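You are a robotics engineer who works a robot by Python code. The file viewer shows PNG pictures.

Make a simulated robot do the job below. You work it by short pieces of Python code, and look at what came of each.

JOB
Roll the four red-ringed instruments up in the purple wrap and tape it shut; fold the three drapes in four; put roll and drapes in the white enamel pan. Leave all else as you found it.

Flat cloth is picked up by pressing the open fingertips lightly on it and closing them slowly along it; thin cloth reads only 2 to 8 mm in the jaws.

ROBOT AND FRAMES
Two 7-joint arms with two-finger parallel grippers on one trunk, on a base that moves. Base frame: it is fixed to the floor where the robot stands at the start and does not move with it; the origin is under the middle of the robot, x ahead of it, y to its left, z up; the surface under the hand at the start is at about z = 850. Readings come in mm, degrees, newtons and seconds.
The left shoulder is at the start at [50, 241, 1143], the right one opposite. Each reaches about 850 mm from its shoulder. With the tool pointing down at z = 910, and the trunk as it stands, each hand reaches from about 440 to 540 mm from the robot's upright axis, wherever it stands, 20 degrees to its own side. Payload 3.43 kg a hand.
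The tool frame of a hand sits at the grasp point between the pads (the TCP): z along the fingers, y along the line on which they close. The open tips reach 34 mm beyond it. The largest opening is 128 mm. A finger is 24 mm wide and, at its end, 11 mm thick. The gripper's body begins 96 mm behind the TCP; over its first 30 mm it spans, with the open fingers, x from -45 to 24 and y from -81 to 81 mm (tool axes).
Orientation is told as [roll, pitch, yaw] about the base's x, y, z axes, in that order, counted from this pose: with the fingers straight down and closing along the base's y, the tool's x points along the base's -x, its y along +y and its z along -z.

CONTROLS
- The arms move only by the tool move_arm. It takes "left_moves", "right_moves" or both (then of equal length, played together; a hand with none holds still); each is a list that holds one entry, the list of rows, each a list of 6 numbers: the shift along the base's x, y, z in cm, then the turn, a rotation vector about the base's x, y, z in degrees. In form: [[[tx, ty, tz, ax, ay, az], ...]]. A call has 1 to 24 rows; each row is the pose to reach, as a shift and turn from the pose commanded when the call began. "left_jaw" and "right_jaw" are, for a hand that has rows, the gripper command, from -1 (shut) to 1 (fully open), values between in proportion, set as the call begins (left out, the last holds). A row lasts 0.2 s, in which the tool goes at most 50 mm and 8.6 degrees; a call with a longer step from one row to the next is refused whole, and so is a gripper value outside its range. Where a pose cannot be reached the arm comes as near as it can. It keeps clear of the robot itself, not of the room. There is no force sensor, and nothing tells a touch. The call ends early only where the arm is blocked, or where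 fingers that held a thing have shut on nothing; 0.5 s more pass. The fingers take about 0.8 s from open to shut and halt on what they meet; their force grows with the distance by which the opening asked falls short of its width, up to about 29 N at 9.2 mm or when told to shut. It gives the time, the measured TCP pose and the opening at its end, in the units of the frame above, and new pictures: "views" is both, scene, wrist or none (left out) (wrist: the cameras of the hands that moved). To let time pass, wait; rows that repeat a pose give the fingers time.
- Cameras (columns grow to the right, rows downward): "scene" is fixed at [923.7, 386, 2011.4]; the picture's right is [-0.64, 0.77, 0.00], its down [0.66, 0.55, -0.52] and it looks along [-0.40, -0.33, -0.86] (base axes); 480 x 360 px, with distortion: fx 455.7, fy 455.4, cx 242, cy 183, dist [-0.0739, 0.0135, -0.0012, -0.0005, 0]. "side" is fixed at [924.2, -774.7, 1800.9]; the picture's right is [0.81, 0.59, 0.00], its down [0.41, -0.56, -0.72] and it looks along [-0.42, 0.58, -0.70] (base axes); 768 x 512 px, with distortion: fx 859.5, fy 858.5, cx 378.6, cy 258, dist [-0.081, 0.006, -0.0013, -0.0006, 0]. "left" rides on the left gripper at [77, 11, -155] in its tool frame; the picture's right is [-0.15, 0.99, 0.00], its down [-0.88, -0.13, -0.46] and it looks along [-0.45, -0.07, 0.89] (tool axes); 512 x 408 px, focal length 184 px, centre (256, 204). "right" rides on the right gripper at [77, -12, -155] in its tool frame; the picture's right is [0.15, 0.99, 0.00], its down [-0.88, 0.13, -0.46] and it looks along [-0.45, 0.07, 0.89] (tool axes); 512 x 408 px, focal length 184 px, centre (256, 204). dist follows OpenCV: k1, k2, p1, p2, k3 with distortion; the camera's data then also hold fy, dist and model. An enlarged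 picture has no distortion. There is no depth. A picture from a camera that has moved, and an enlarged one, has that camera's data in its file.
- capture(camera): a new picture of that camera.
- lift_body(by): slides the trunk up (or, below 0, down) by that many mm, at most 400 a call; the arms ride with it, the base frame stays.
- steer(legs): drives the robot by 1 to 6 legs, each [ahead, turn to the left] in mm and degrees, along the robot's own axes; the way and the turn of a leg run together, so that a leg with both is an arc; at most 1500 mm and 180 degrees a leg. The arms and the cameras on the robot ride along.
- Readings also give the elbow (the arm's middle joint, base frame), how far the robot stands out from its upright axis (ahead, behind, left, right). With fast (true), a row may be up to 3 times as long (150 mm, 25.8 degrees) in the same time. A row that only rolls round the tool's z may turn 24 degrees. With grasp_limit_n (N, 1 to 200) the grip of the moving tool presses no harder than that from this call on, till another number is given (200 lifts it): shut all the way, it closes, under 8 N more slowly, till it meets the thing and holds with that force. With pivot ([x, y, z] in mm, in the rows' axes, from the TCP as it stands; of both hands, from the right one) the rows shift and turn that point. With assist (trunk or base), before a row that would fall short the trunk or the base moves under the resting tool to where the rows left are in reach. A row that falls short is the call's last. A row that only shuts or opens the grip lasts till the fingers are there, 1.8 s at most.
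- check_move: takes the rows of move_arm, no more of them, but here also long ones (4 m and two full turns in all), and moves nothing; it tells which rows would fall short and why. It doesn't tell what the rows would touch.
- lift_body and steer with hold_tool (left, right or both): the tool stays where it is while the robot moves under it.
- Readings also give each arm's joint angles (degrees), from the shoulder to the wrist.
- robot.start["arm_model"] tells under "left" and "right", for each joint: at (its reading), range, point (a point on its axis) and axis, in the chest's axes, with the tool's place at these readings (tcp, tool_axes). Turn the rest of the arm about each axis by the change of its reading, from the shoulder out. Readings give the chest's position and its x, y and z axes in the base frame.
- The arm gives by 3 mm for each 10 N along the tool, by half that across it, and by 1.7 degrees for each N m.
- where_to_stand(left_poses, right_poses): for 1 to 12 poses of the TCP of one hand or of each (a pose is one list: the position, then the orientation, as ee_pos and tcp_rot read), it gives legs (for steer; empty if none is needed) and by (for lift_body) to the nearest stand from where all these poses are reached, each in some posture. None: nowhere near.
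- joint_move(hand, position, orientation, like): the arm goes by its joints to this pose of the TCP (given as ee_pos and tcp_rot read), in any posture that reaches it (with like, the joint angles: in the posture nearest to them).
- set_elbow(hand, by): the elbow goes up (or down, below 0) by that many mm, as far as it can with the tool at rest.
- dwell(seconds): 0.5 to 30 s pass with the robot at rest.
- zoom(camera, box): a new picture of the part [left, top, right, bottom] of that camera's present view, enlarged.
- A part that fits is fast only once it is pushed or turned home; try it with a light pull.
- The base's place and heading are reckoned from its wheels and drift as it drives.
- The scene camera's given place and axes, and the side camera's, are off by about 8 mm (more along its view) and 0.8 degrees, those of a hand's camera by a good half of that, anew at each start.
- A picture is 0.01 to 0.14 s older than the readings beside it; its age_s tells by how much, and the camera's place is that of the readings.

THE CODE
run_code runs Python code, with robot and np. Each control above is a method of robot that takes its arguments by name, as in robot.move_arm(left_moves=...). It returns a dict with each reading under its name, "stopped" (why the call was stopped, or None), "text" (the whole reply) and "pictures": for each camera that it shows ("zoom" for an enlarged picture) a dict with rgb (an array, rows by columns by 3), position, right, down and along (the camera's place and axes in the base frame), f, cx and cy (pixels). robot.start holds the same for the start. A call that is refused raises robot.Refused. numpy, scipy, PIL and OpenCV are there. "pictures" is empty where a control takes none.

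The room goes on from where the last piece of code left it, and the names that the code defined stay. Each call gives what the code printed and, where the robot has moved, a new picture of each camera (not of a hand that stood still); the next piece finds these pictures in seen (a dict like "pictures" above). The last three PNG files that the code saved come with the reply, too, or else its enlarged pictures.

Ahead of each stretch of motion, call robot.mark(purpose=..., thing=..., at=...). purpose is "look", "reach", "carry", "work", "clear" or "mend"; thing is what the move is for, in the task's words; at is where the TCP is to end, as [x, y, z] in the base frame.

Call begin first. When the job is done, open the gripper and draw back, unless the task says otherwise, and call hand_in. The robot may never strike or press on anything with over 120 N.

Request:
begin()

```text
The code runs in /workdir/runs/start0.
clock: 0.0
left_ee_pos: [434.5, 71.8, 1101.0]
left_tcp_rot: [0.0, 0.0, 0.0]
left_opening: 128.0
left_joint angles: [119.3, 22.1, -93.4, 89.0, -62.8, 98.1, -112.0]
left_elbow: [308.0, 339.0, 1286.0]
right_ee_pos: [334.1, -165.6, 1101.0]
right_tcp_rot: [0.0, -0.2, 0.0]
right_opening: 128.0
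right_joint angles: [128.0, 44.8, -94.1, 117.3, -55.7, 97.6, -106.1]
right_elbow: [235.0, -445.0, 1286.0]
trunk travel left (down, up): [-314.0, 87.0]
robot x, y, heading: [1.7, 2.0, -0.2]
stands out: [480.0, 280.0, 400.0, 510.0]
chest position: [-0.0, 0.0, 1142.6]
chest axes: [[1.0, 0.0, 0.0], [0.0, 1.0, 0.0], [0.0, 0.0, 1.0]]
at 0 s; pictures: scene, right, left, side
```

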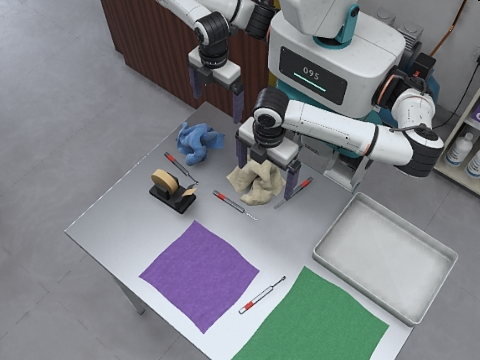

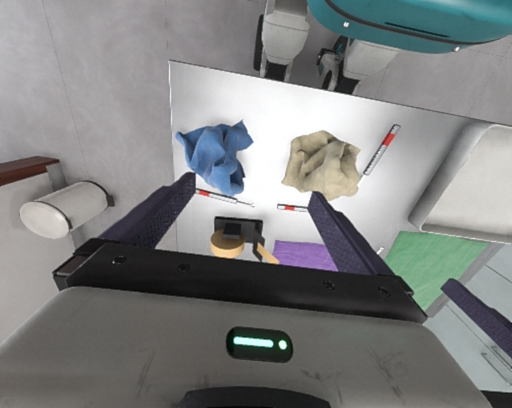

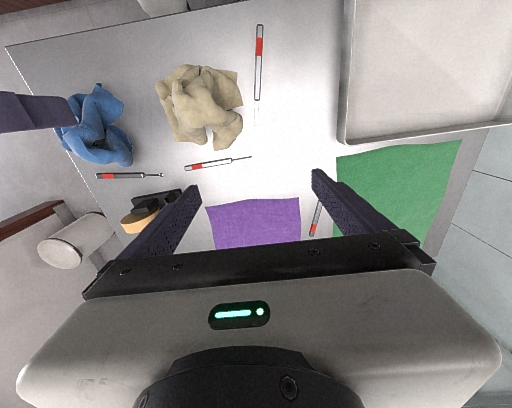

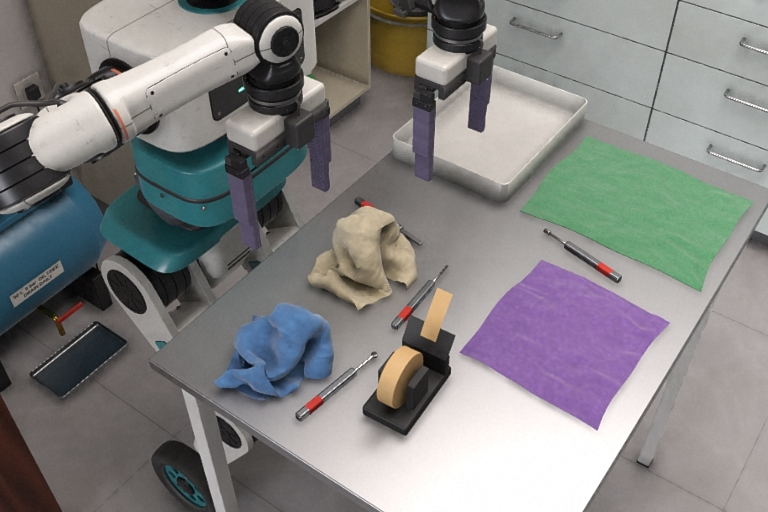

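```python
import numpy as np, cv2
from PIL import Image
print(robot.start.keys())
for k,v in robot.start['pictures'].items():
    print(k,{a:(b if a!='rgb' else b.shape) for a,b in v.items()})
print(robot.start['arm_model'])
print(robot.start['text'])
z=robot.zoom(camera='side',box=[340,270,500,450])
z=robot.zoom(camera='side',box=[200,180,470,430])
z=robot.zoom(camera='scene',box=[120,100,330,260])
```

```text
dict_keys(['stopped', 'text', 'clock', 'left_ee_pos', 'left_tcp_rot', 'left_opening', 'left_joint angles', 'left_elbow', 'right_ee_pos', 'right_tcp_rot', 'right_opening', 'right_joint angles', 'right_elbow', 'trunk travel left (down, up)', 'robot x, y, heading', 'stands out', 'chest position', 'chest axes', 'pictures', 'arm_model'])
scene {'position': array([ 923.7,  386. , 2011.4]), 'right': array([-0.6379,  0.7701,  0.    ]), 'down': array([ 0.6586,  0.5455, -0.5184]), 'along': array([-0.3993, -0.3307, -0.8551]), 'f': 455.7, 'cx': 242.0, 'cy': 183.0, 'fy': 455.4, 'dist': array([-0.0739,  0.0135, -0.0012, -0.0005,  0.    ]), 'model': 'radial', 'age_s': 0.111, 'rgb': (360, 480, 3)}
right {'position': array([ 256.2, -177.1, 1255.6]), 'right': array([-1.464e-01,  9.893e-01,  1.000e-04]), 'down': array([0.8793, 0.13  , 0.4582]), 'along': array([ 0.4533,  0.0671, -0.8888]), 'f': 183.9, 'cx': 256.0, 'cy': 204.0, 'age_s': 0.13, 'rgb': (408, 512, 3)}
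left {'position': array([ 356.5,   83.4, 1256.2]), 'right': array([1.463e-01, 9.893e-01, 2.000e-04]), 'down': array([ 0.8808, -0.1304,  0.4551]), 'along': array([ 0.4502, -0.0664, -0.8905]), 'f': 183.9, 'cx': 256.0, 'cy': 204.0, 'age_s': 0.124, 'rgb': (408, 512, 3)}
side {'position': array([ 924.2, -774.7, 1800.9]), 'right': array([0.8094, 0.5873, 0.    ]), 'down': array([ 0.4083, -0.5627, -0.7187]), 'along': array([-0.4221,  0.5817, -0.6953]), 'f': 859.5, 'cx': 378.6, 'cy': 258.0, 'fy': 858.5, 'dist': array([-0.081 ,  0.006 , -0.0013, -0.0006,  0.    ]), 'model': 'radial', 'age_s': 0.123, 'rgb': (512, 768, 3)}
{'left': {'at': [119.34, 22.11, -93.41, 89.03, -62.84, 98.08, -111.98], 'range': [[-66.0, 170.0], [-23.0, 147.0], [-147.0, 147.0], [2.0, 144.0], [-164.0, 164.0], [-115.0, 115.0], [-172.0, 172.0]], 'point': [[50.0, 176.8, 0.0], [50.0, 241.2, 0.0], [125.1, 276.1, 42.2], [307.5, 339.3, 143.4], [359.1, 259.0, 165.9], [434.6, 71.6, 194.4], [434.6, 71.7, 139.4]], 'axis': [[0.0, -1.0, 0.0], [-0.49, 0.0, 0.8717], [-0.8076, -0.3763, -0.454], [0.4697, 0.0551, -0.8811], [-0.3702, 0.9183, -0.14], [0.9275, 0.3739, -0.0003], [0.0005, -0.0005, 1.0]], 'slides': [False, False, False, False, False, False, False], 'tcp': [434.5, 71.8, -41.6], 'tool_axes': [[-1.0, 0.0005, 0.0005], [0.0005, 1.0, 0.0005], [-0.0005, 0.0005, -1.0]]}, 'right': {'at': [127.99, 44.77, -94.11, 117.25, -55.69, 97.62, -106.12], 'range': [[-66.0, 170.0], [-23.0, 147.0], [-147.0, 147.0], [2.0, 144.0], [-164.0, 164.0], [-115.0, 115.0], [-172.0, 172.0]], 'point': [[50.0, -176.7, 0.0], [50.0, -241.1, 0.0], [102.0, -306.6, 40.6], [235.4, -445.3, 143.0], [277.2, -359.9, 167.1], [333.4, -165.7, 194.4], [333.5, -165.7, 139.4]], 'axis': [[0.0, -1.0, 0.0], [0.6156, 0.0, -0.7881], [0.5595, -0.7042, 0.437], [-0.5742, 0.0509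, 0.8171], [0.2751, 0.952, 0.1341], [-0.9606, 0.278, -0.0025], [0.0028, 0.0007, -1.0]], 'slides': [False, False, False, False, False, False, False], 'tcp': [334.0, -165.6, -41.6], 'tool_axes': [[-1.0, 0.0003, -0.0028], [0.0003, 1.0, 0.0007], [0.0028, 0.0007, -1.0]]}}
clock: 0.0
left_ee_pos: [434.5, 71.8, 1101.0]
left_tcp_rot: [0.0, 0.0, 0.0]
left_opening: 128.0
left_joint angles: [119.3, 22.1, -93.4, 89.0, -62.8, 98.1, -112.0]
left_elbow: [308.0, 339.0, 1286.0]
right_ee_pos: [334.1, -165.6, 1101.0]
right_tcp_rot: [0.0, -0.2, 0.0]
right_opening: 128.0
right_joint angles: [128.0, 44.8, -94.1, 117.3, -55.7, 97.6, -106.1]
right_elbow: [235.0, -445.0, 1286.0]
trunk travel left (down, up): [-314.0, 87.0]
robot x, y, heading: [1.7, 2.0, -0.2]
stands out: [480.0, 280.0, 400.0, 510.0]
chest position: [-0.0, 0.0, 1142.6]
chest axes: [[1.0, 0.0, 0.0], [0.0, 1.0, 0.0], [0.0, 0.0, 1.0]]
at 0 s; pictures: 002_zoom.png, 003_zoom.png, 004_zoom.png
```

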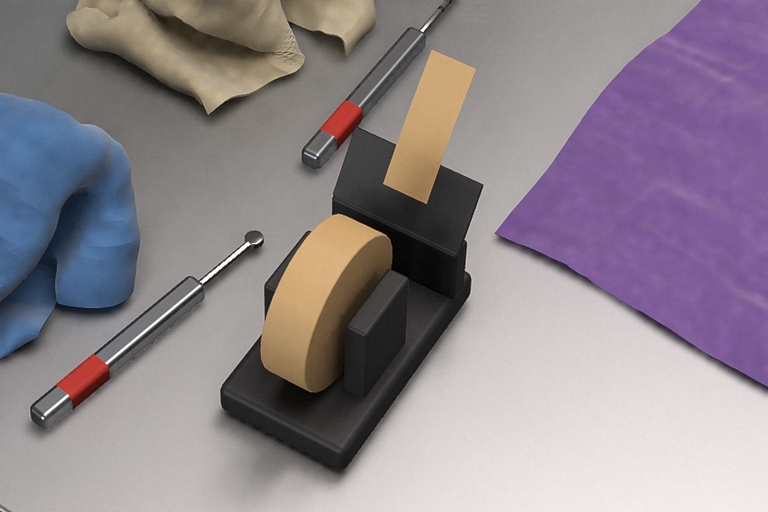

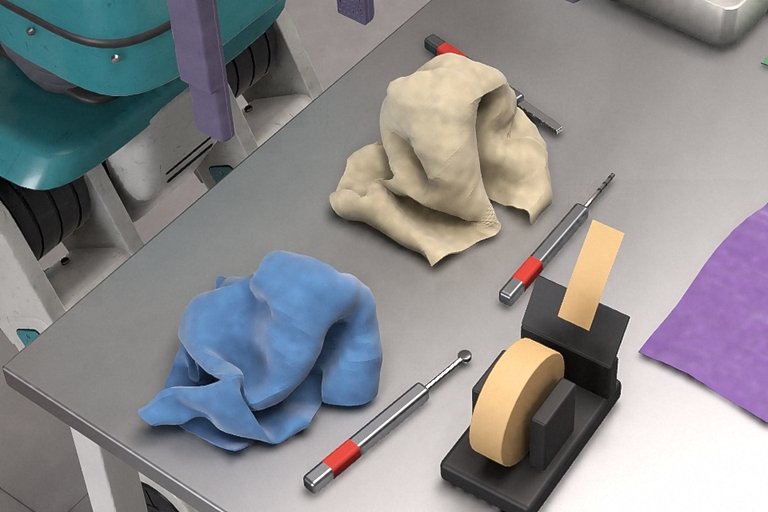

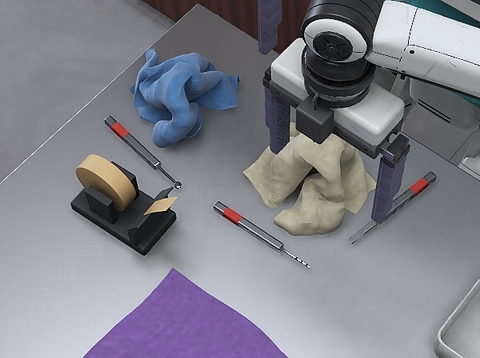

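```python
import numpy as np, cv2
from PIL import Image, ImageDraw
def proj(c,P):
    P=np.atleast_2d(np.array(P,float))-c['position']
    x=P@c['right']; y=P@c['down']; z=P@c['along']
    x=x/z; y=y/z
    if 'dist' in c and c['dist'] is not None:
        k1,k2,p1,p2,k3=c['dist']; r2=x*x+y*y
        rad=1+k1*r2+k2*r2**2+k3*r2**3
        x,y=x*rad+2*p1*x*y+p2*(r2+2*x*x), y*rad+p1*(r2+2*y*y)+2*p2*x*y
    uv=np.stack([c['f']*x+c['cx'],c.get('fy',c['f'])*y+c['cy']],-1)
    uv[z<=0]=-1e4
    return uv
def ray(c,u,v):
    if 'dist' in c and c['dist'] is not None:
        K=np.array([[c['f'],0,c['cx']],[0,c.get('fy',c['f']),c['cy']],[0,0,1.]])
        x,y=cv2.undistortPoints(np.array([[[u,v]]],float),K,np.array(c['dist'],float))[0,0]
    else:
        x=(u-c['cx'])/c['f']; y=(v-c['cy'])/c.get('fy',c['f'])
    d=c['along']+x*c['right']+y*c['down']
    return d/np.linalg.norm(d)
def onz(c,u,v,z=850):
    d=ray(c,u,v); t=(z-c['position'][2])/d[2]
    return c['position']+t*d
def tri(*obs):
    A=np.zeros((3,3)); b=np.zeros(3)
    for c,u,v in obs:
        d=ray(c,u,v); M=np.eye(3)-np.outer(d,d); A+=M; b+=M@c['position']
    P=np.linalg.solve(A,b)
    res=[float(np.linalg.norm(np.cross(P-c['position'],ray(c,u,v)))) for c,u,v in obs]
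    return P.round(1),np.round(res,1)
def ortho(c,xr=(200,900),yr=(-450,750),z=850,s=1.0,grid=50,name=None,marks=None):
    # picture: up = +x, left = +y
    W=int((yr[1]-yr[0])*s); H=int((xr[1]-xr[0])*s)
    jj,ii=np.meshgrid(np.arange(W),np.arange(H))
    X=xr[1]-(ii+.5)/s; Y=yr[1]-(jj+.5)/s
    uv=proj(c,np.stack([X.ravel(),Y.ravel(),np.full(X.size,z)],-1)).astype(np.float32)
    im=cv2.remap(np.ascontiguousarray(c['rgb']),uv[:,0].reshape(H,W),uv[:,1].reshape(H,W),cv2.INTER_CUBIC)
    if name is None: return im
    I=Image.fromarray(im); D=ImageDraw.Draw(I,'RGBA')
    if grid:
        for x in range(int(np.ceil(xr[0]/grid))*grid,int(xr[1])+1,grid):
            i=(xr[1]-x)*s; D.line([(0,i),(W,i)],fill=(255,255,0,70)); D.text((2,i-11),str(x),fill=(255,255,0,255))
        for y in range(int(np.ceil(yr[0]/grid))*grid,int(yr[1])+1,grid):
            j=(yr[1]-y)*s; D.line([(j,0),(j,H)],fill=(255,255,0,70)); D.text((j+2,2),str(y),fill=(255,255,0,255))
    for m in (marks or []):
        i=(xr[1]-m[0])*s; j=(yr[1]-m[1])*s; D.ellipse([j-3,i-3,j+3,i+3],outline=(255,0,0,255))
    I.save(name); return im
S0=robot.start['pictures']
ortho(S0['side'],name='o_side.png'); ortho(S0['scene'],name='o_scene.png'); ortho(S0['left'],name='o_left.png')
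```

```text
at 0 s; pictures: o_side.png, o_scene.png, o_left.png
```

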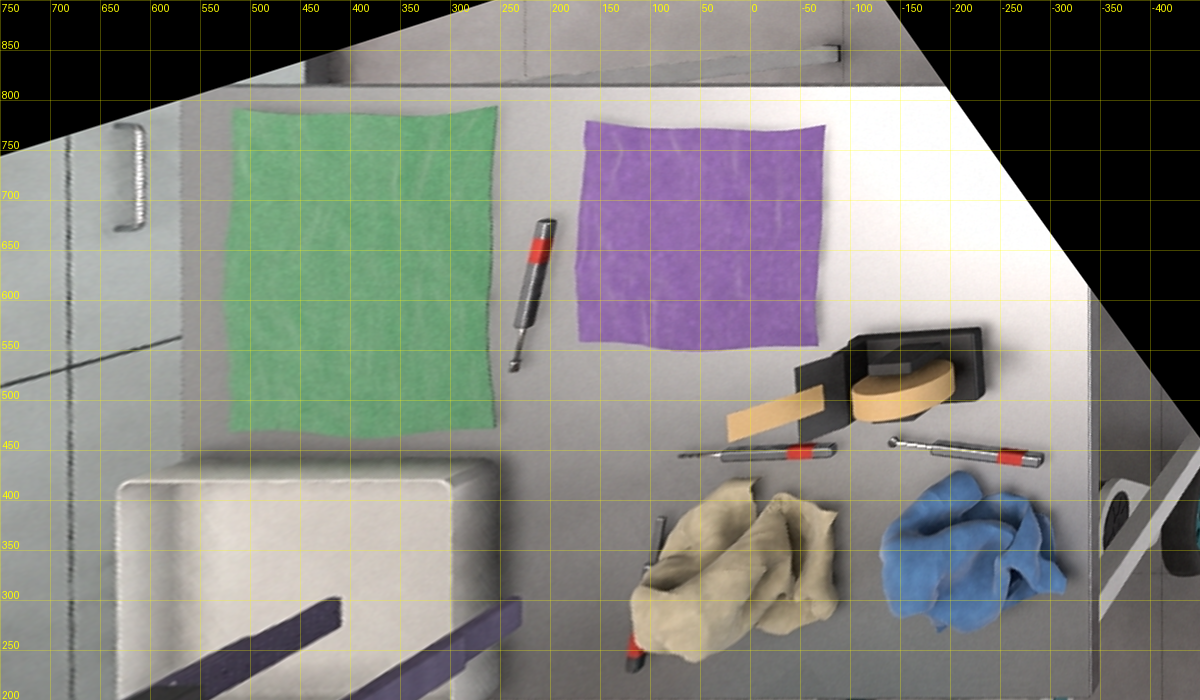

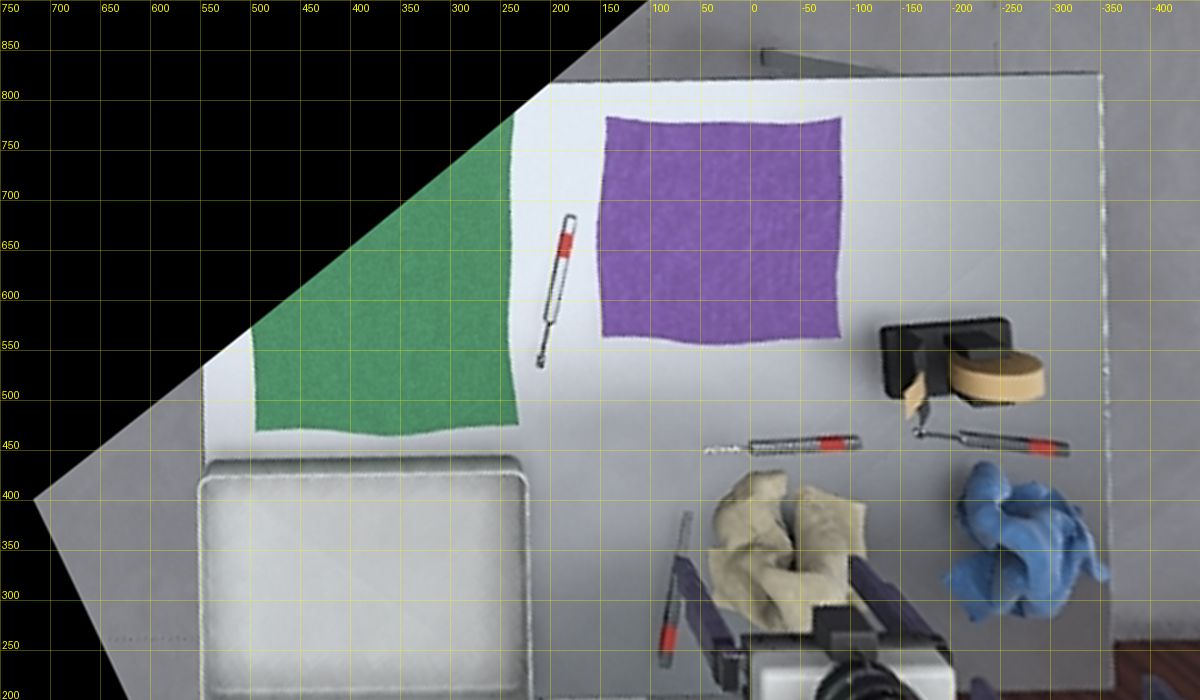

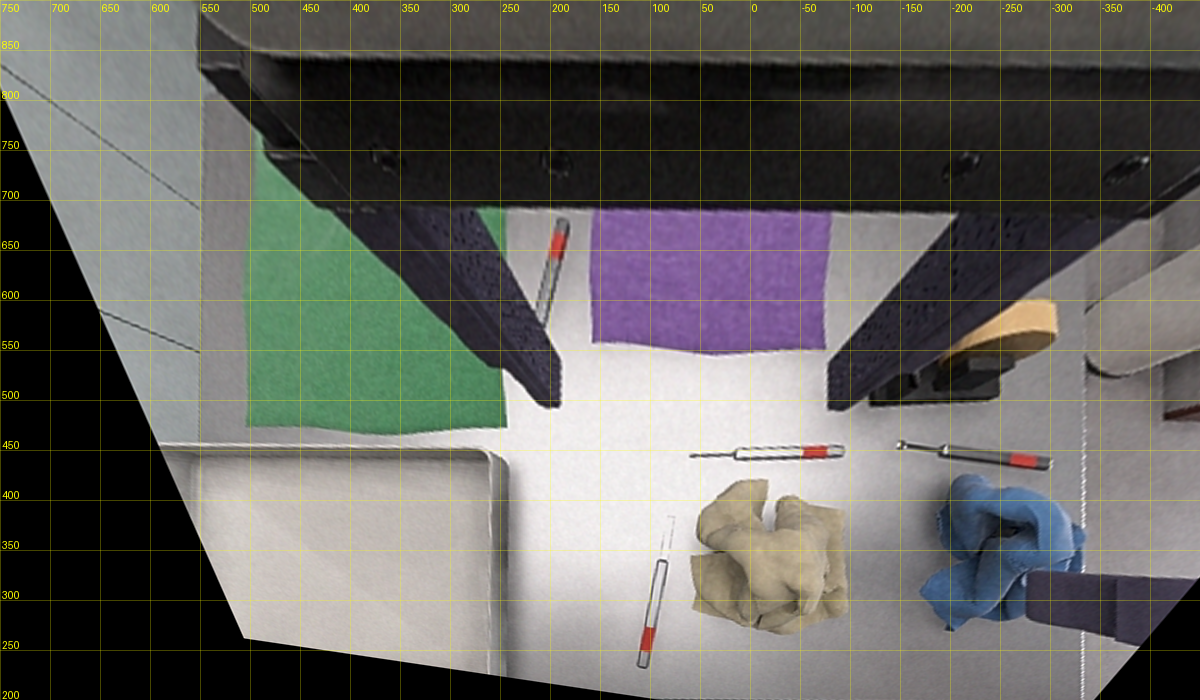

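```python
Z={}
def zm(cam,box,key=None):
    r=robot.zoom(camera=cam,box=[int(b) for b in box]); c=r['pictures']['zoom']
    if key: Z[key]=c
    return c
c=zm('side',[390,80,540,200],'sideL'); print({a:(b if a!='rgb' else b.shape) for a,b in c.items()})
c=zm('side',[210,140,360,260],'sideR')
c=zm('scene',[180,70,340,210],'sceneF'); print({a:(b if a!='rgb' else b.shape) for a,b in c.items()})
```

```text
{'position': array([ 924.2, -774.7, 1800.9]), 'right': array([0.8094, 0.5873, 0.    ]), 'down': array([ 0.4083, -0.5627, -0.7187]), 'along': array([-0.4221,  0.5817, -0.6953]), 'f': 3634.3, 'cx': 16.5, 'cy': 757.6, 'age_s': 0.123, 'rgb': (512, 768, 3)}
{'position': array([ 923.7,  386. , 2011.4]), 'right': array([-0.6379,  0.7701,  0.    ]), 'down': array([ 0.6586,  0.5455, -0.5184]), 'along': array([-0.3993, -0.3307, -0.8551]), 'f': 1158.7, 'cx': 193.6, 'cy': 289.3, 'age_s': 0.111, 'rgb': (358, 480, 3)}
at 0 s; pictures: 005_zoom.png, 006_zoom.png, 007_zoom.png
```

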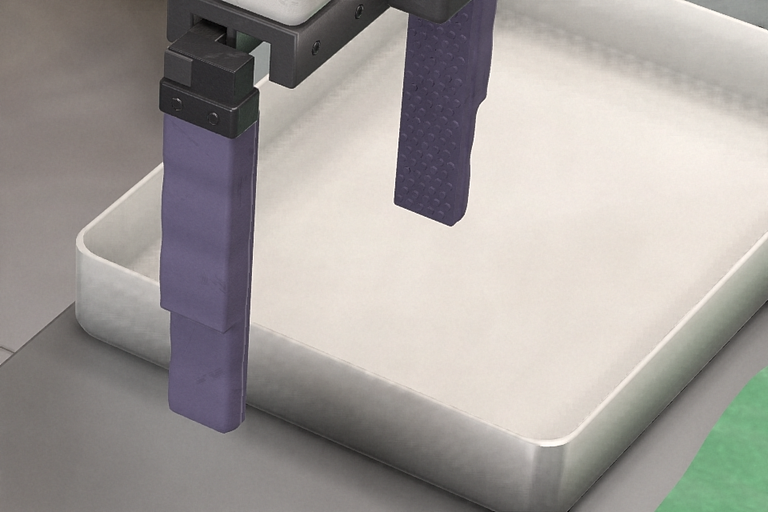

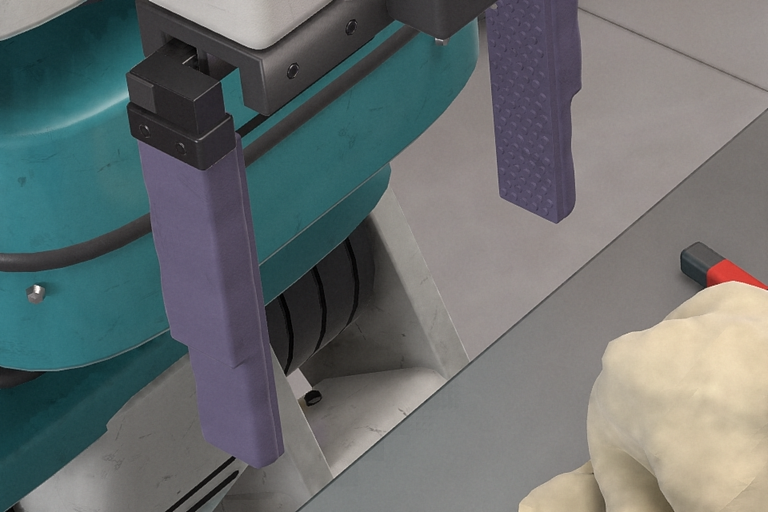

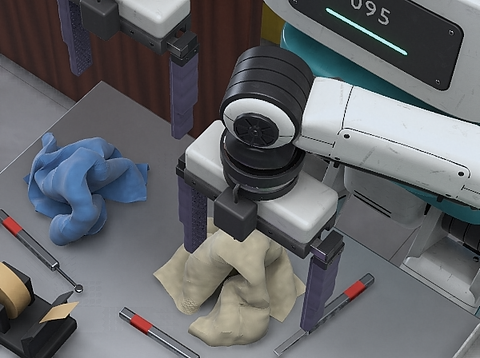

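```python
c=zm('scene',[140,160,220,220],'sceneT')
c=zm('right',[195,195,300,275],'rightT')
c=zm('side',[370,275,498,360],'sideT')
```

```text
at 0 s; pictures: 008_zoom.png, 009_zoom.png, 010_zoom.png
```

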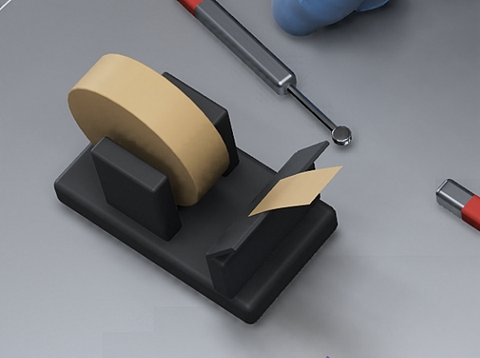

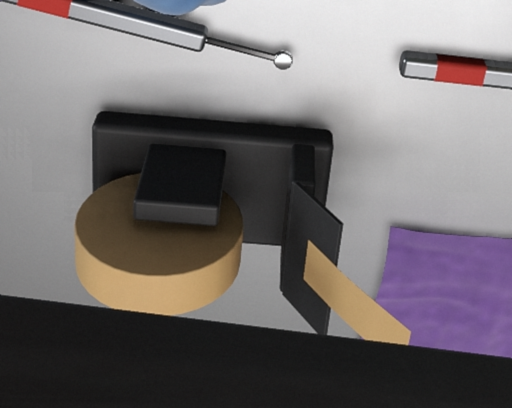

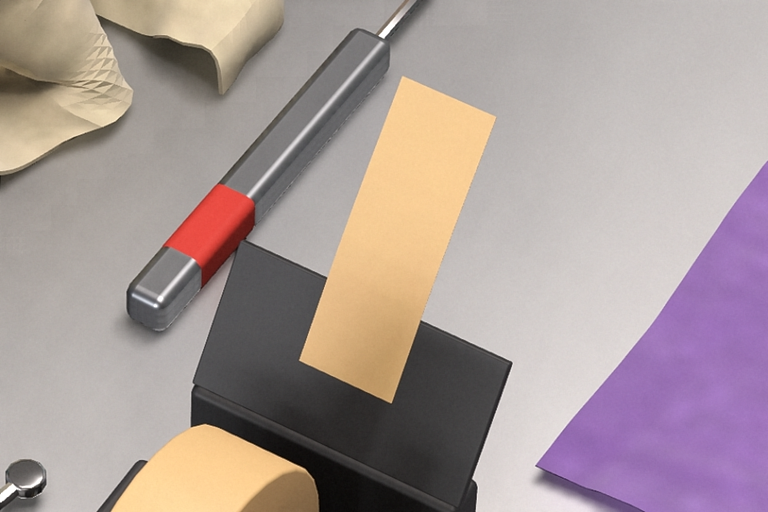

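```python
from scipy.spatial.transform import Rotation as Rot
from scipy.optimize import least_squares
from scipy import ndimage as ndi
def hsv(c): return cv2.cvtColor(np.ascontiguousarray(c['rgb']),cv2.COLOR_RGB2HSV).astype(int)
def mask(c,col):
    h=hsv(c); H,S,V=h[...,0],h[...,1],h[...,2]
    if col=='red': return ((H<8)|(H>172))&(S>110)&(V>70)
    if col=='purple': return (H>128)&(H<150)&(S>70)&(V>85)
    if col=='green': return (H>55)&(H<82)&(S>60)&(V>50)
    if col=='blue': return (H>98)&(H<115)&(S>80)&(V>40)
    if col=='beige': return (H>14)&(H<32)&(S>32)&(S<110)&(V>70)
    if col=='tape': return (H>10)&(H<24)&(S>85)&(V>110)
def zoom_at(cam,P,half=25,base=None):
    c=(base or S0)[cam]; u,v=proj(c,P)[0]; H,W=c['rgb'].shape[:2]
    hw=half*W/H
    box=[max(0,u-hw),max(0,v-half),min(W,u+hw),min(H,v+half)]
    return zm(cam,box)
def normobs(c,u,v): return np.array([(u-c['cx'])/c['f'],(v-c['cy'])/c['f']])
OBS=[]  # cam, name, x,y normalised
reds={'A':(655,195,860),'B':(449,-62,860),'C':(444,-268,860),'D':(260,105,860)}
for n,P in reds.items():
    for cam in ['side','scene','left','right']:
        if cam=='right' and n=='A': continue
        if cam=='side' and n=='D': continue
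        c=zoom_at(cam,P,half={'side':40,'scene':28,'left':30,'right':30}[cam]); m=mask(c,'red')
        l,k=ndi.label(m)
        if k==0: print('none',n,cam); continue
        sz=ndi.sum(m,l,range(1,k+1)); cs=np.array(ndi.center_of_mass(m,l,range(1,k+1)))
        i=np.argmax(sz); v,u=cs[i]
        OBS.append((cam,n,*normobs(c,u+.5,v+.5))); print(n,cam,int(sz[i]),onz(c,u+.5,v+.5,860).round(1))
corn={'p_nr':('purple',(555,-75),(-1,-1),['side','scene','left','right']),'p_nl':('purple',(560,160),(-1,1),['side','scene','left']),
 'p_fr':('purple',(778,-80),(1,-1),['side','scene']),'p_fl':('purple',(780,155),(1,1),['side','scene']),
 'g_nr':('green',(473,245),(-1,-1),['side','scene','left','right']),'g_nl':('green',(470,505),(-1,1),['side','scene','left'])}
for n,(col,P,d,cams) in corn.items():
    for cam in cams:
        c=zoom_at(cam,(*P,852),half={'side':40,'scene':28,'left':30,'right':30}[cam]); m=ndi.binary_opening(mask(c,col),iterations=1)
        l,k=ndi.label(m); sz=ndi.sum(m,l,range(1,k+1)); m=l==(np.argmax(sz)+1)
        vs,us=np.nonzero(m&~ndi.binary_erosion(m)); W=np.array([onz(c,u+.5,v+.5,852) for u,v in zip(us,vs)])
        i=np.argmax(W[:,:2]@np.array(d)); OBS.append((cam,n,*normobs(c,us[i]+.5,vs[i]+.5))); print(n,cam,W[i].round(1))
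# fingertips overlay
def toolR(rpy):
    return Rot.from_euler('xyz',rpy,degrees=True).as_matrix()@np.diag([-1,1,-1.])
def tipsP(st,h):
    p=np.array(st[h+'_ee_pos']); R=toolR(st[h+'_tcp_rot']); o=st[h+'_opening']/2
    return np.array([p+R@np.array([sx*12,sy*(o+t),34]) for sy in(-1,1) for sx,t in((-1,0),(1,0),(1,11),(-1,11))])
for key in ['sideL','sideR','sceneF']:
    c=Z[key]; I=Image.fromarray(c['rgb']); s=2 if key=='sceneF' else 1
    I=I.resize((I.width*s,I.height*s),Image.LANCZOS); D=ImageDraw.Draw(I)
    for h in('left','right'):
        uv=proj(c,tipsP(robot.start,h))*s
        for q in (uv[:4],uv[4:]): D.polygon([tuple(a) for a in q],outline=(255,0,0))
        print(key,h,(uv/s).round(0).tolist())
    I.save(key+'.png')
```

```text
A side 5851 [653.3 197.8 860. ]
A scene 1773 [656.8 187.6 860. ]
A left 2028 [647.4 190.5 860. ]
B side 5259 [454.5 -58.8 860. ]
B scene 1437 [459.8 -76.1 860. ]
B left 2616 [447.1 -60.8 860. ]
B right 1916 [457.6 -64.4 860. ]
C side 7249 [ 449.1 -266.4  860. ]
C scene 1201 [ 456.5 -284.3  860. ]
C left 2541 [ 438.6 -264.1  860. ]
C right 2238 [ 448.1 -272.1  860. ]
D scene 1282 [267.1  85.7 860. ]
D left 6002 [263.5 102.6 860. ]
D right 4829 [270.9  99.  860. ]
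p_nr side [556.  -70.1 852. ]
p_nr scene [562.8 -87.5 852. ]
p_nr left [550.5 -74.6 852. ]
p_nr right [563.4 -78.2 852. ]
p_nl side [560.  167.3 852. ]
p_nl scene [563.5 149.3 852. ]
p_nl left [557.4 158.5 852. ]
p_fr side [776.2 -77.4 852. ]
p_fr scene [783.3 -89.  852. ]
p_fl side [780.5 161.2 852. ]
p_fl scene [783.8 146.2 852. ]
g_nr side [473.9 251.7 852. ]
g_nr scene [476.  233.6 852. ]
g_nr left [473.  243.2 852. ]
g_nr right [485.3 245.7 852. ]
g_nl side [471.1 516.3 852. ]
g_nl scene [469.9 495.1 852. ]
g_nl left [474.6 503.  852. ]
sideL left [[244.0, 422.0], [182.0, 394.0], [162.0, 411.0], [225.0, 439.0], [450.0, 231.0], [390.0, 207.0], [407.0, 192.0], [467.0, 216.0]]
sideL right [[-484.0, 706.0], [-545.0, 673.0], [-570.0, 694.0], [-510.0, 727.0], [-213.0, 481.0], [-273.0, 452.0], [-251.0, 435.0], [-192.0, 463.0]]
sideR left [[1011.0, 166.0], [949.0, 138.0], [929.0, 156.0], [992.0, 183.0], [1218.0, -26.0], [1158.0, -50.0], [1175.0, -65.0], [1235.0, -41.0]]
sideR right [[280.0, 451.0], [219.0, 419.0], [194.0, 439.0], [254.0, 472.0], [552.0, 225.0], [492.0, 197.0], [514.0, 179.0], [573.0, 207.0]]
sceneF left [[207.0, 257.0], [223.0, 241.0], [214.0, 235.0], [198.0, 251.0], [313.0, 331.0], [329.0, 314.0], [338.0, 320.0], [323.0, 337.0]]
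sceneF right [[95.0, 78.0], [110.0, 65.0], [102.0, 60.0], [87.0, 73.0], [187.0, 138.0], [201.0, 124.0], [210.0, 129.0], [195.0, 143.0]]
at 0 s; pictures: sideL.png, sideR.png, sceneF.png
```

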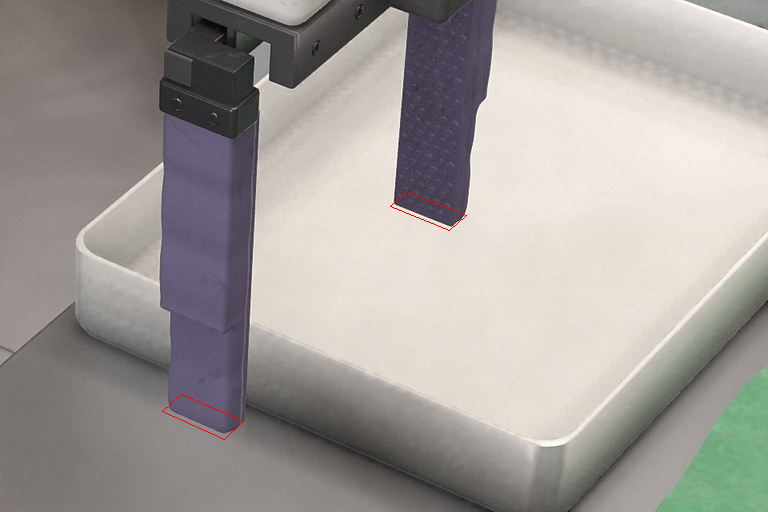

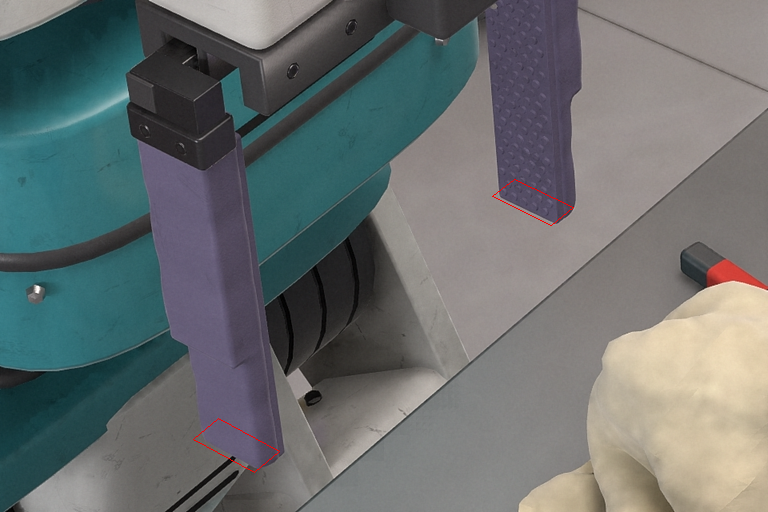

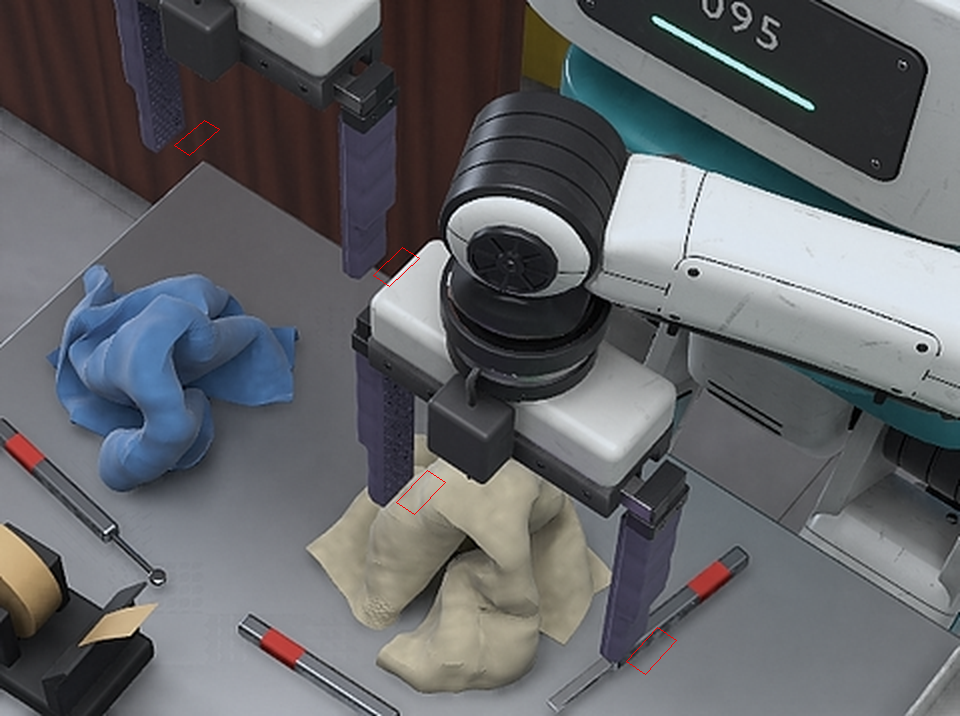

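```python
for cam,box in (('left',[175,150,345,230]),('right',[165,150,345,230])):
    c=zm(cam,box,cam+'F'); I=Image.fromarray(c['rgb']); s=2
    I=I.resize((I.width*s,I.height*s),Image.LANCZOS); D=ImageDraw.Draw(I)
    uv=proj(c,tipsP(robot.start,cam))*s
    for q in (uv[:4],uv[4:]): D.polygon([tuple(a) for a in q],outline=(255,0,0))
    print(cam,(uv).round(0).tolist()); I.save(cam+'F.png')
```

```text
left [[169.0, 508.0], [133.0, 394.0], [75.0, 402.0], [114.0, 515.0], [838.0, 419.0], [838.0, 294.0], [901.0, 285.0], [898.0, 411.0]]
right [[185.0, 416.0], [185.0, 298.0], [125.0, 289.0], [128.0, 408.0], [819.0, 500.0], [853.0, 392.0], [908.0, 399.0], [871.0, 507.0]]
at 0 s; pictures: leftF.png, rightF.png
```

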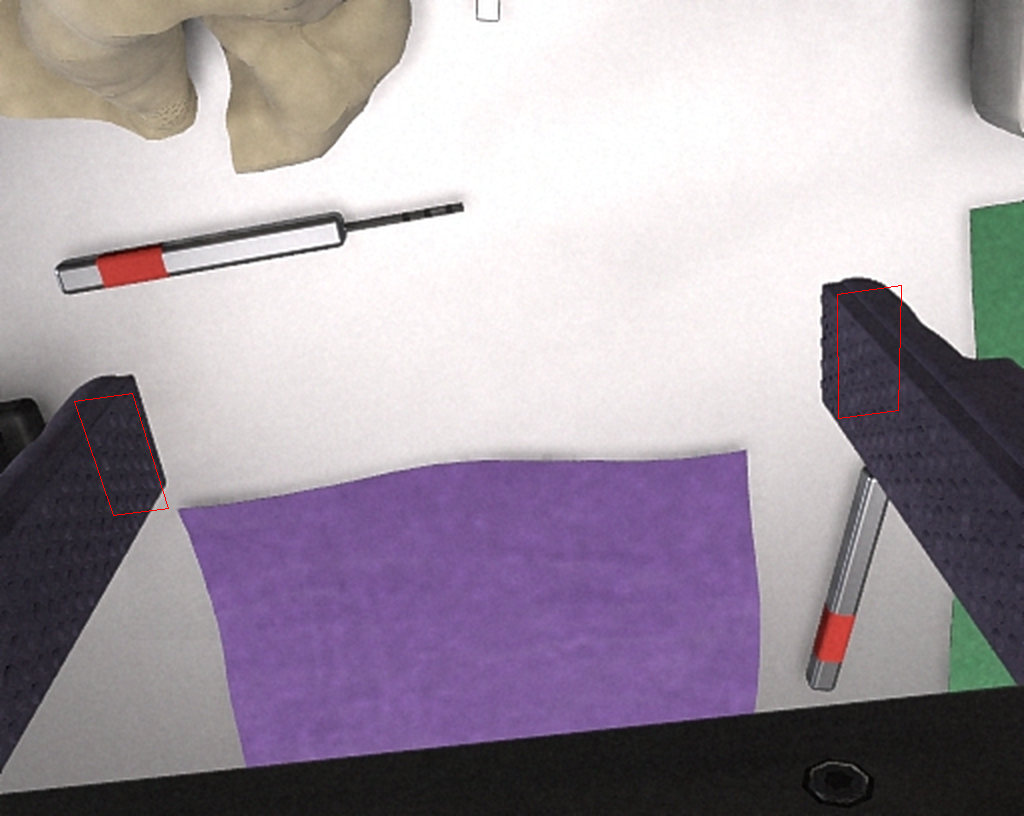

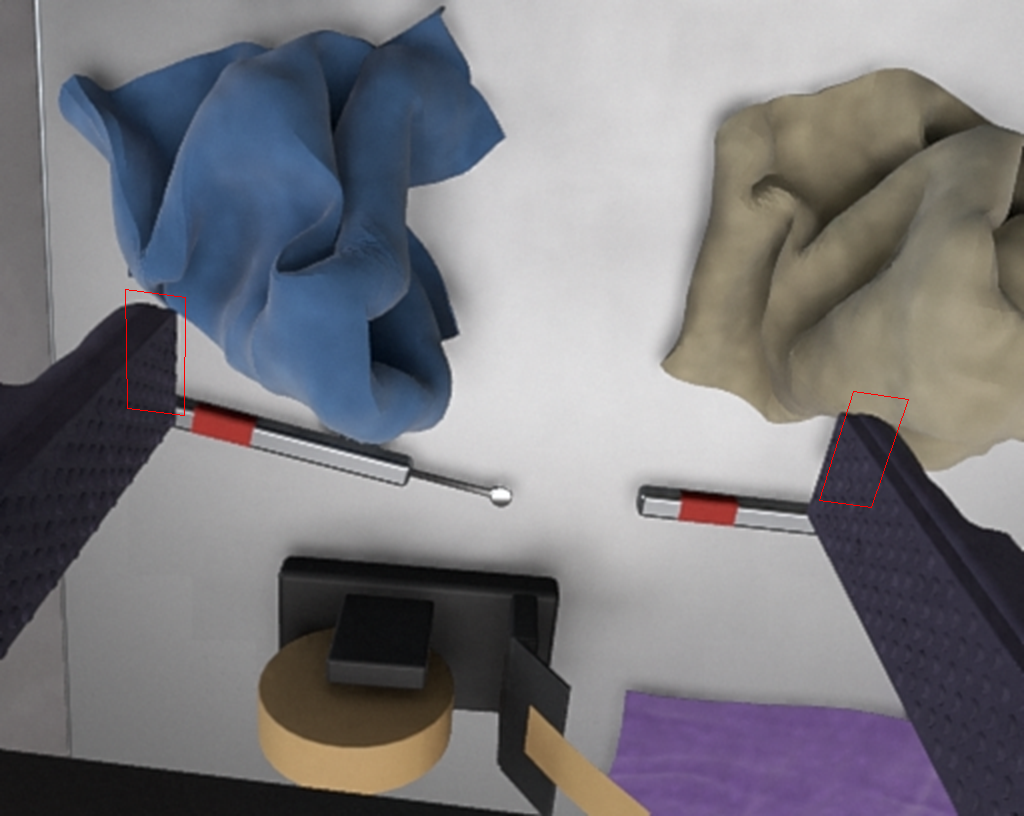

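```python
st=robot.start
TL=tipsP(st,'left'); TR=tipsP(st,'right')
KN={'Lm':TL[:4].mean(0),'Lp':TL[4:].mean(0),'Rm':TR[:4].mean(0),'Rp':TR[4:].mean(0),
    'Lmi':TL[:2].mean(0),'Lpi':TL[4:6].mean(0),'Rmi':TR[:2].mean(0),'Rpi':TR[4:6].mean(0)}
FO=[('side','Lm',*normobs(Z['sideL'],206,412)),('side','Lp',*normobs(Z['sideL'],431,208)),
    ('side','Rm',*normobs(Z['sideR'],242,442)),('side','Rp',*normobs(Z['sideR'],537,199)),
    ('scene','Lm',*normobs(Z['sceneF'],391/2,485/2)),('scene','Lp',*normobs(Z['sceneF'],625/2,645/2)),
    ('scene','Rm',*normobs(Z['sceneF'],163/2,134/2)),('scene','Rp',*normobs(Z['sceneF'],363/2,261/2)),
    ('left','Lmi',*normobs(Z['leftF'],149.5/2,431/2)),('left','Lpi',*normobs(Z['leftF'],823/2,343/2)),
    ('right','Rmi',*normobs(Z['rightF'],177/2,369/2)),('right','Rpi',*normobs(Z['rightF'],826/2,464/2))]
cams=['side','scene','left','right']
names=sorted(set(o[1] for o in OBS))
def camM(c): return np.stack([c['right'],c['down'],c['along']],1)
def unpack(x):
    C={k:x[6*i:6*i+6] for i,k in enumerate(cams)}; zt=x[24]
    P={n:x[25+3*i:28+3*i] for i,n in enumerate(names)}
    return C,zt,P
def res(x):
    C,zt,P=unpack(x); r=[]
    for cam,n,a,b in OBS+FO:
        c=S0[cam]; M=camM(c); pos=c['position']+M@C[cam][:3]; M2=M@Rot.from_rotvec(np.radians(C[cam][3:])).as_matrix()
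        p=(KN[n] if n in KN else P[n]); q=M2.T@(p-pos)
        sig=1.0 if n in KN else (2.0 if len(n)==1 else 1.2)
        r+=[(q[0]-a*q[2])/sig,(q[1]-b*q[2])/sig]
    for cam in cams:
        k=1 if cam in('side','scene') else .55
        r+=list(C[cam][:3]/(np.array([5,5,8])*k))+list(C[cam][3:]/(.5*k))
    for n in names: r.append((P[n][2]-zt-(9 if len(n)==1 else 3))/2.5)
    r.append((zt-850)/5)
    return np.array(r)
x0=np.zeros(25+3*len(names)); x0[24]=850
for i,n in enumerate(names):
    x0[25+3*i:28+3*i]=reds[n] if n in reds else (*corn[n][1],852)
sol=least_squares(res,x0); C,zt,P=unpack(sol.x)
print('rms',np.sqrt(np.mean(sol.fun**2)),'table',zt)
for k in cams: print(k,C[k].round(2))
for n in names: print(n,P[n].round(1))
CAL=C
def fix(c,cam):
    c=dict(c); M=camM(c); c['position']=c['position']+M@CAL[cam][:3]
    M2=M@Rot.from_rotvec(np.radians(CAL[cam][3:])).as_matrix(); c['right'],c['down'],c['along']=M2.T
    return c
F0={k:fix(S0[k],k) for k in cams}
# tape corners
cs=fix(Z['sideT'],'side'); cc=fix(Z['sceneT'],'scene'); cr=fix(Z['rightT'],'right')
print('low near',tri((cs,300,360),(cc,276,181),(cr,308,240)))
print('low far',tri((cs,391,403),(cc,248,216),(cr,304,277)))
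print('top near',tri((cs,402,76),(cc,343,166),(cr,410,333)))
print('top far',tri((cs,495,117),(cc,311,203)))
print('ramp top near',tri((cs,245,240),(cc,328,141),(cr,342,224)))
print('ramp low near',tri((cs,194,384),(cr,293,180)))
ortho(F0['side'],name='o_side.png',z=zt); ortho(F0['scene'],name='o_scene.png',z=zt)
```

```text
rms 0.45741702248186145 table 850.8929740876532
side [-0.83  0.86 -0.26 -0.01 -0.05  0.25]
scene [ 2.86 -2.06  1.94 -0.24  0.54  0.89]
left [ 0.84  3.06 -4.18 -0.19  0.16 -0.36]
right [ 0.84 -1.79 -1.12  0.25  0.33 -0.36]
A [653.4 195.1 859.2]
B [452.6 -62.  859.8]
C [ 445.6 -269.2  859.3]
D [264.3 101.9 859.5]
g_nl [474.2 506.3 855.2]
g_nr [475.4 245.6 854.4]
p_fl [780.2 153.3 854.5]
p_fr [775.1 -81.8 852.7]
p_nl [560.8 160.7 854.5]
p_nr [555.9 -75.  854. ]
low near (array([ 521.8, -128.8,  918.7]), array([0.8, 0.9, 0.7]))
low far (array([ 544.5, -126.8,  918.2]), array([0.7, 0.1, 0.6]))
top near (array([518.7, -85.9, 973.8]), array([0.1, 0.8, 0.9]))
top far (array([541.5, -83.7, 973.2]), array([0.3, 0.3]))
ramp top near (array([ 497.8, -117.2,  934.3]), array([0.7, 0.4, 0.5]))
ramp low near (array([ 498.9, -138.7,  904.5]), array([1.2, 1.2]))
at 0 s; pictures: o_side.png, o_scene.png
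```

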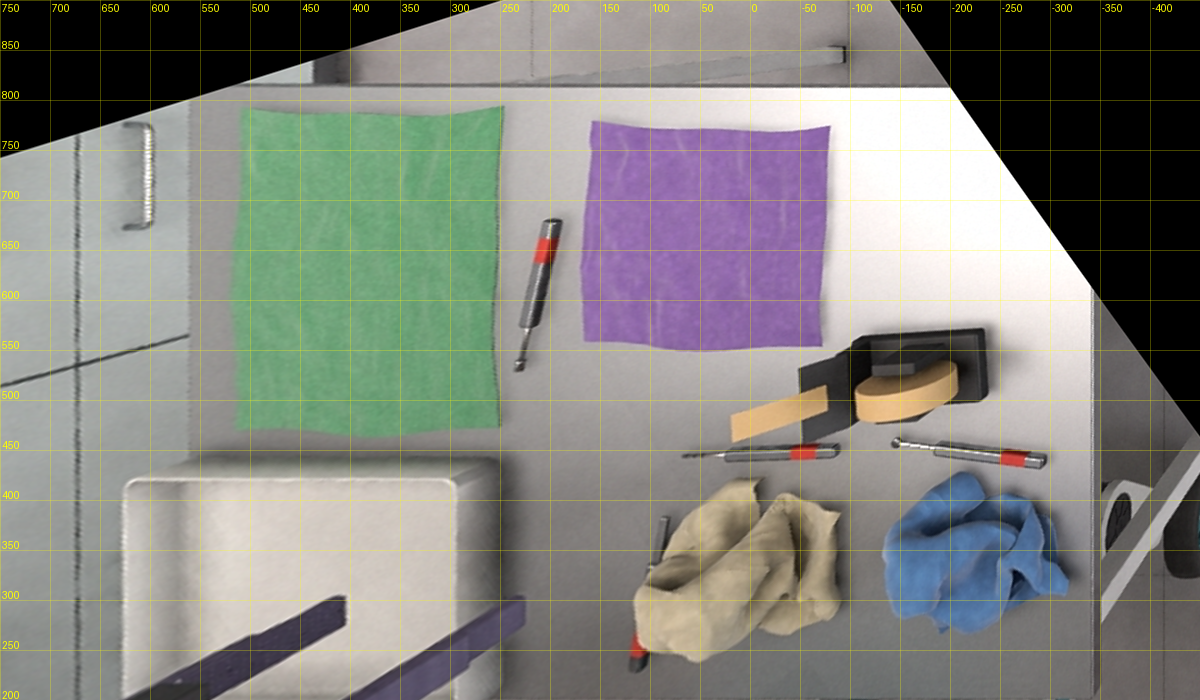

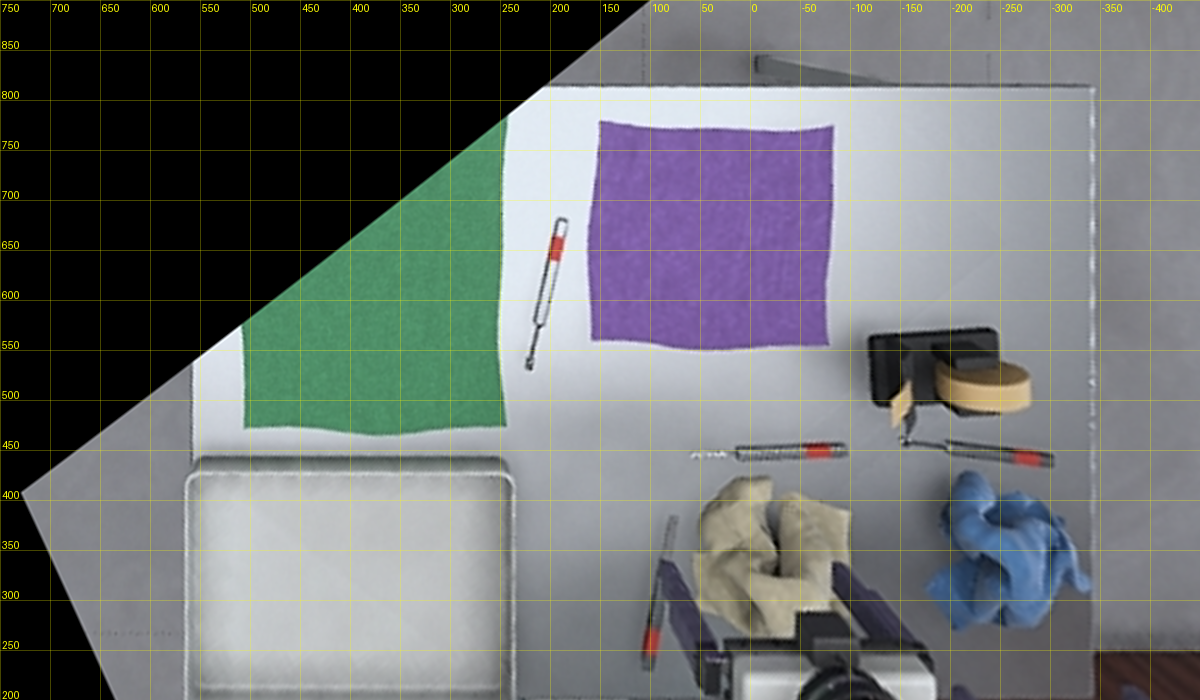

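```python
AM=robot.start['arm_model']
def fk(h,q,chest=(0,0,1142.6),full=False):
    m=AM[h]; R=np.eye(3); t=np.zeros(3); pts=[]; axs=[]
    for i in range(7):
        p=np.array(m['point'][i]); a=np.array(m['axis'][i]); a=a/np.linalg.norm(a)
        pts.append(R@p+t+chest); axs.append(R@a)
        Ri=Rot.from_rotvec(a*np.radians(q[i]-m['at'][i])).as_matrix()
        t=t+R@(p-Ri@p); R=R@Ri
    P=R@np.array(m['tcp'])+t+chest; T=R@np.array(m['tool_axes']).T
    return (P,T,np.array(pts),np.array(axs)) if full else (P,T)
def ik(h,P,T,q0=None,chest=(0,0,1142.6),it=120,marg=3):
    m=AM[h]; q=np.array(m['at'] if q0 is None else q0,float); rg=np.array(m['range']); lo=rg[:,0]+marg; hi=rg[:,1]-marg
    for k in range(it):
        p,R,pts,axs=fk(h,q,chest,True)
        e=np.r_[P-p,200*Rot.from_matrix(T@R.T).as_rotvec()]
        if np.linalg.norm(e)<.3: break
        J=np.vstack([np.cross(axs,p-pts).T,200*axs.T])
        n=np.linalg.norm(e); e=e*min(1,60/n)
        free=np.ones(7,bool)
        for _ in range(3):
            Jf=J*free; dq=np.degrees(Jf.T@np.linalg.solve(Jf@Jf.T+100*np.eye(6),e))
            bad=((q+dq<lo)&(q<=lo+1e-6))|((q+dq>hi)&(q>=hi-1e-6))
            if not (bad&free).any(): break
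            free&=~bad
        q=np.clip(q+dq,lo,hi)
    p,R=fk(h,q,chest)
    return q,np.linalg.norm(P-p),np.degrees(Rot.from_matrix(T@R.T).magnitude())
R0=np.diag([-1,1,-1.])
def RX(a): return Rot.from_euler('x',a,degrees=True).as_matrix()
def RY(a): return Rot.from_euler('y',a,degrees=True).as_matrix()
def RZ(a): return Rot.from_euler('z',a,degrees=True).as_matrix()
print(fk('left',AM['left']['at']))
cs=fix(Z['sideR'],'side')
print(tri((cs,36,293),(F0['right'],346,24)), tri((cs,440,40),(F0['right'],458,48)))
# reach check with the robot's own checker
def rowto(h,P,T,st):
    p=np.array(st[h+'_ee_pos']); R=toolR(st[h+'_tcp_rot'])
    return list((np.array(P)-p)/10)+list(np.degrees(Rot.from_matrix(T@R.T).as_rotvec()))
for h,tip,pit in [('left',(600,40,851),0),('left',(640,150,851),0),('left',(665,40,851),15),('left',(665,-60,851),30),('left',(770,140,851),35),('right',(580,40,851),0),('right',(665,40,851),25),('right',(760,-60,851),35),('left',(280,100,851),0),('left',(780,490,851),50),('right',(490,265,851),0)]:
    T=RY(-pit)@R0; P=np.array(tip)-34*T[:,2]
    q,e,ea=ik(h,P,T)
    r=robot.check_move(**{h+'_moves':[[rowto(h,P,T,robot.start)]]})
    print(h,tip,pit,q.round(0),round(e,1),round(ea,1),'|',r['text'][:400])
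ortho(F0['left'],xr=(200,500),yr=(-350,150),z=860,s=2.4,name='o_l.png')
c=zm('scene',[170,180,206,206]); c=zm('scene',[215,105,300,210])
```

```text
(array([ 434.5,   71.8, 1101. ]), array([[-1.e+00,  5.e-04, -5.e-04],
       [ 5.e-04,  1.e+00,  5.e-04],
       [ 5.e-04,  5.e-04, -1.e+00]]))
(array([116.7, -91.6, 922.7]), array([25.4, 25.4])) (array([136.8,  81.7, 937. ]), array([2., 2.]))
left (600, 40, 851) 0 [  93.   -1. -104.   41.  -77.   83. -140.] 0.3 0.0 | every row is in reach
left (640, 150, 851) 0 [  92.    7. -103.   32.  -78.   84. -155.] 0.1 0.0 | every row is in reach
left (665, 40, 851) 15 [  93.    0. -106.   43.  -87.   70. -136.] 0.1 0.0 | every row is in reach
left (665, -60, 851) 30 [  94.   -9. -112.   50. -101.   61. -113.] 0.2 0.0 | every row is in reach
left (770, 140, 851) 35 [  89.   11. -107.   45. -102.   50. -136.] 0.0 0.0 | every row is in reach
right (580, 40, 851) 0 [  92.  -14. -106.   29.  -74.   84. -138.] 0.1 0.0 | every row is in reach
right (665, 40, 851) 25 [  93.   -8. -110.   47.  -95.   63. -121.] 0.1 0.0 | right hand would fall short: row 1 (row 1: the arm would meet the other arm; short by 180.0 mm and 10.0 degrees; another posture of the arm reaches the last pose; with assist the robot looks for a place from which the rows are in reach)
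right (760, -60, 851) 35 [  89.    0. -108.   39. -103.   52. -131.] 0.2 0.0 | every row is in reach
left (280, 100, 851) 0 [ 105.   31. -109.  135.  -88.   73.  -79.] 0.0 0.0 | every row is in reach
left (780, 490, 851) 50 [  83.   46. -106.   47.  -90.   21. -169.] 8.1 4.1 | left hand would fall short: row 1 (row 1: joint 7 at its end (1 is at the shoulder); short by 35.0 mm and 3.0 degrees; another posture of the arm reaches the last pose; with assist the robot looks for a place from which the rows are in reach)
right (490, 265, 851) 0 [  87.  -20.  -83.   34. -102.   81. -101.] 149.9 27.7 | right hand would fall short: row 1 (row 1: the arm would meet the other arm; short by 338.0 mm and 0.0 degrees; no clear posture reaches the last pose from here; with assist the robot looks for a place from which the rows are in reach)
at 0 s; pictures: scene, side, o_l.png
```

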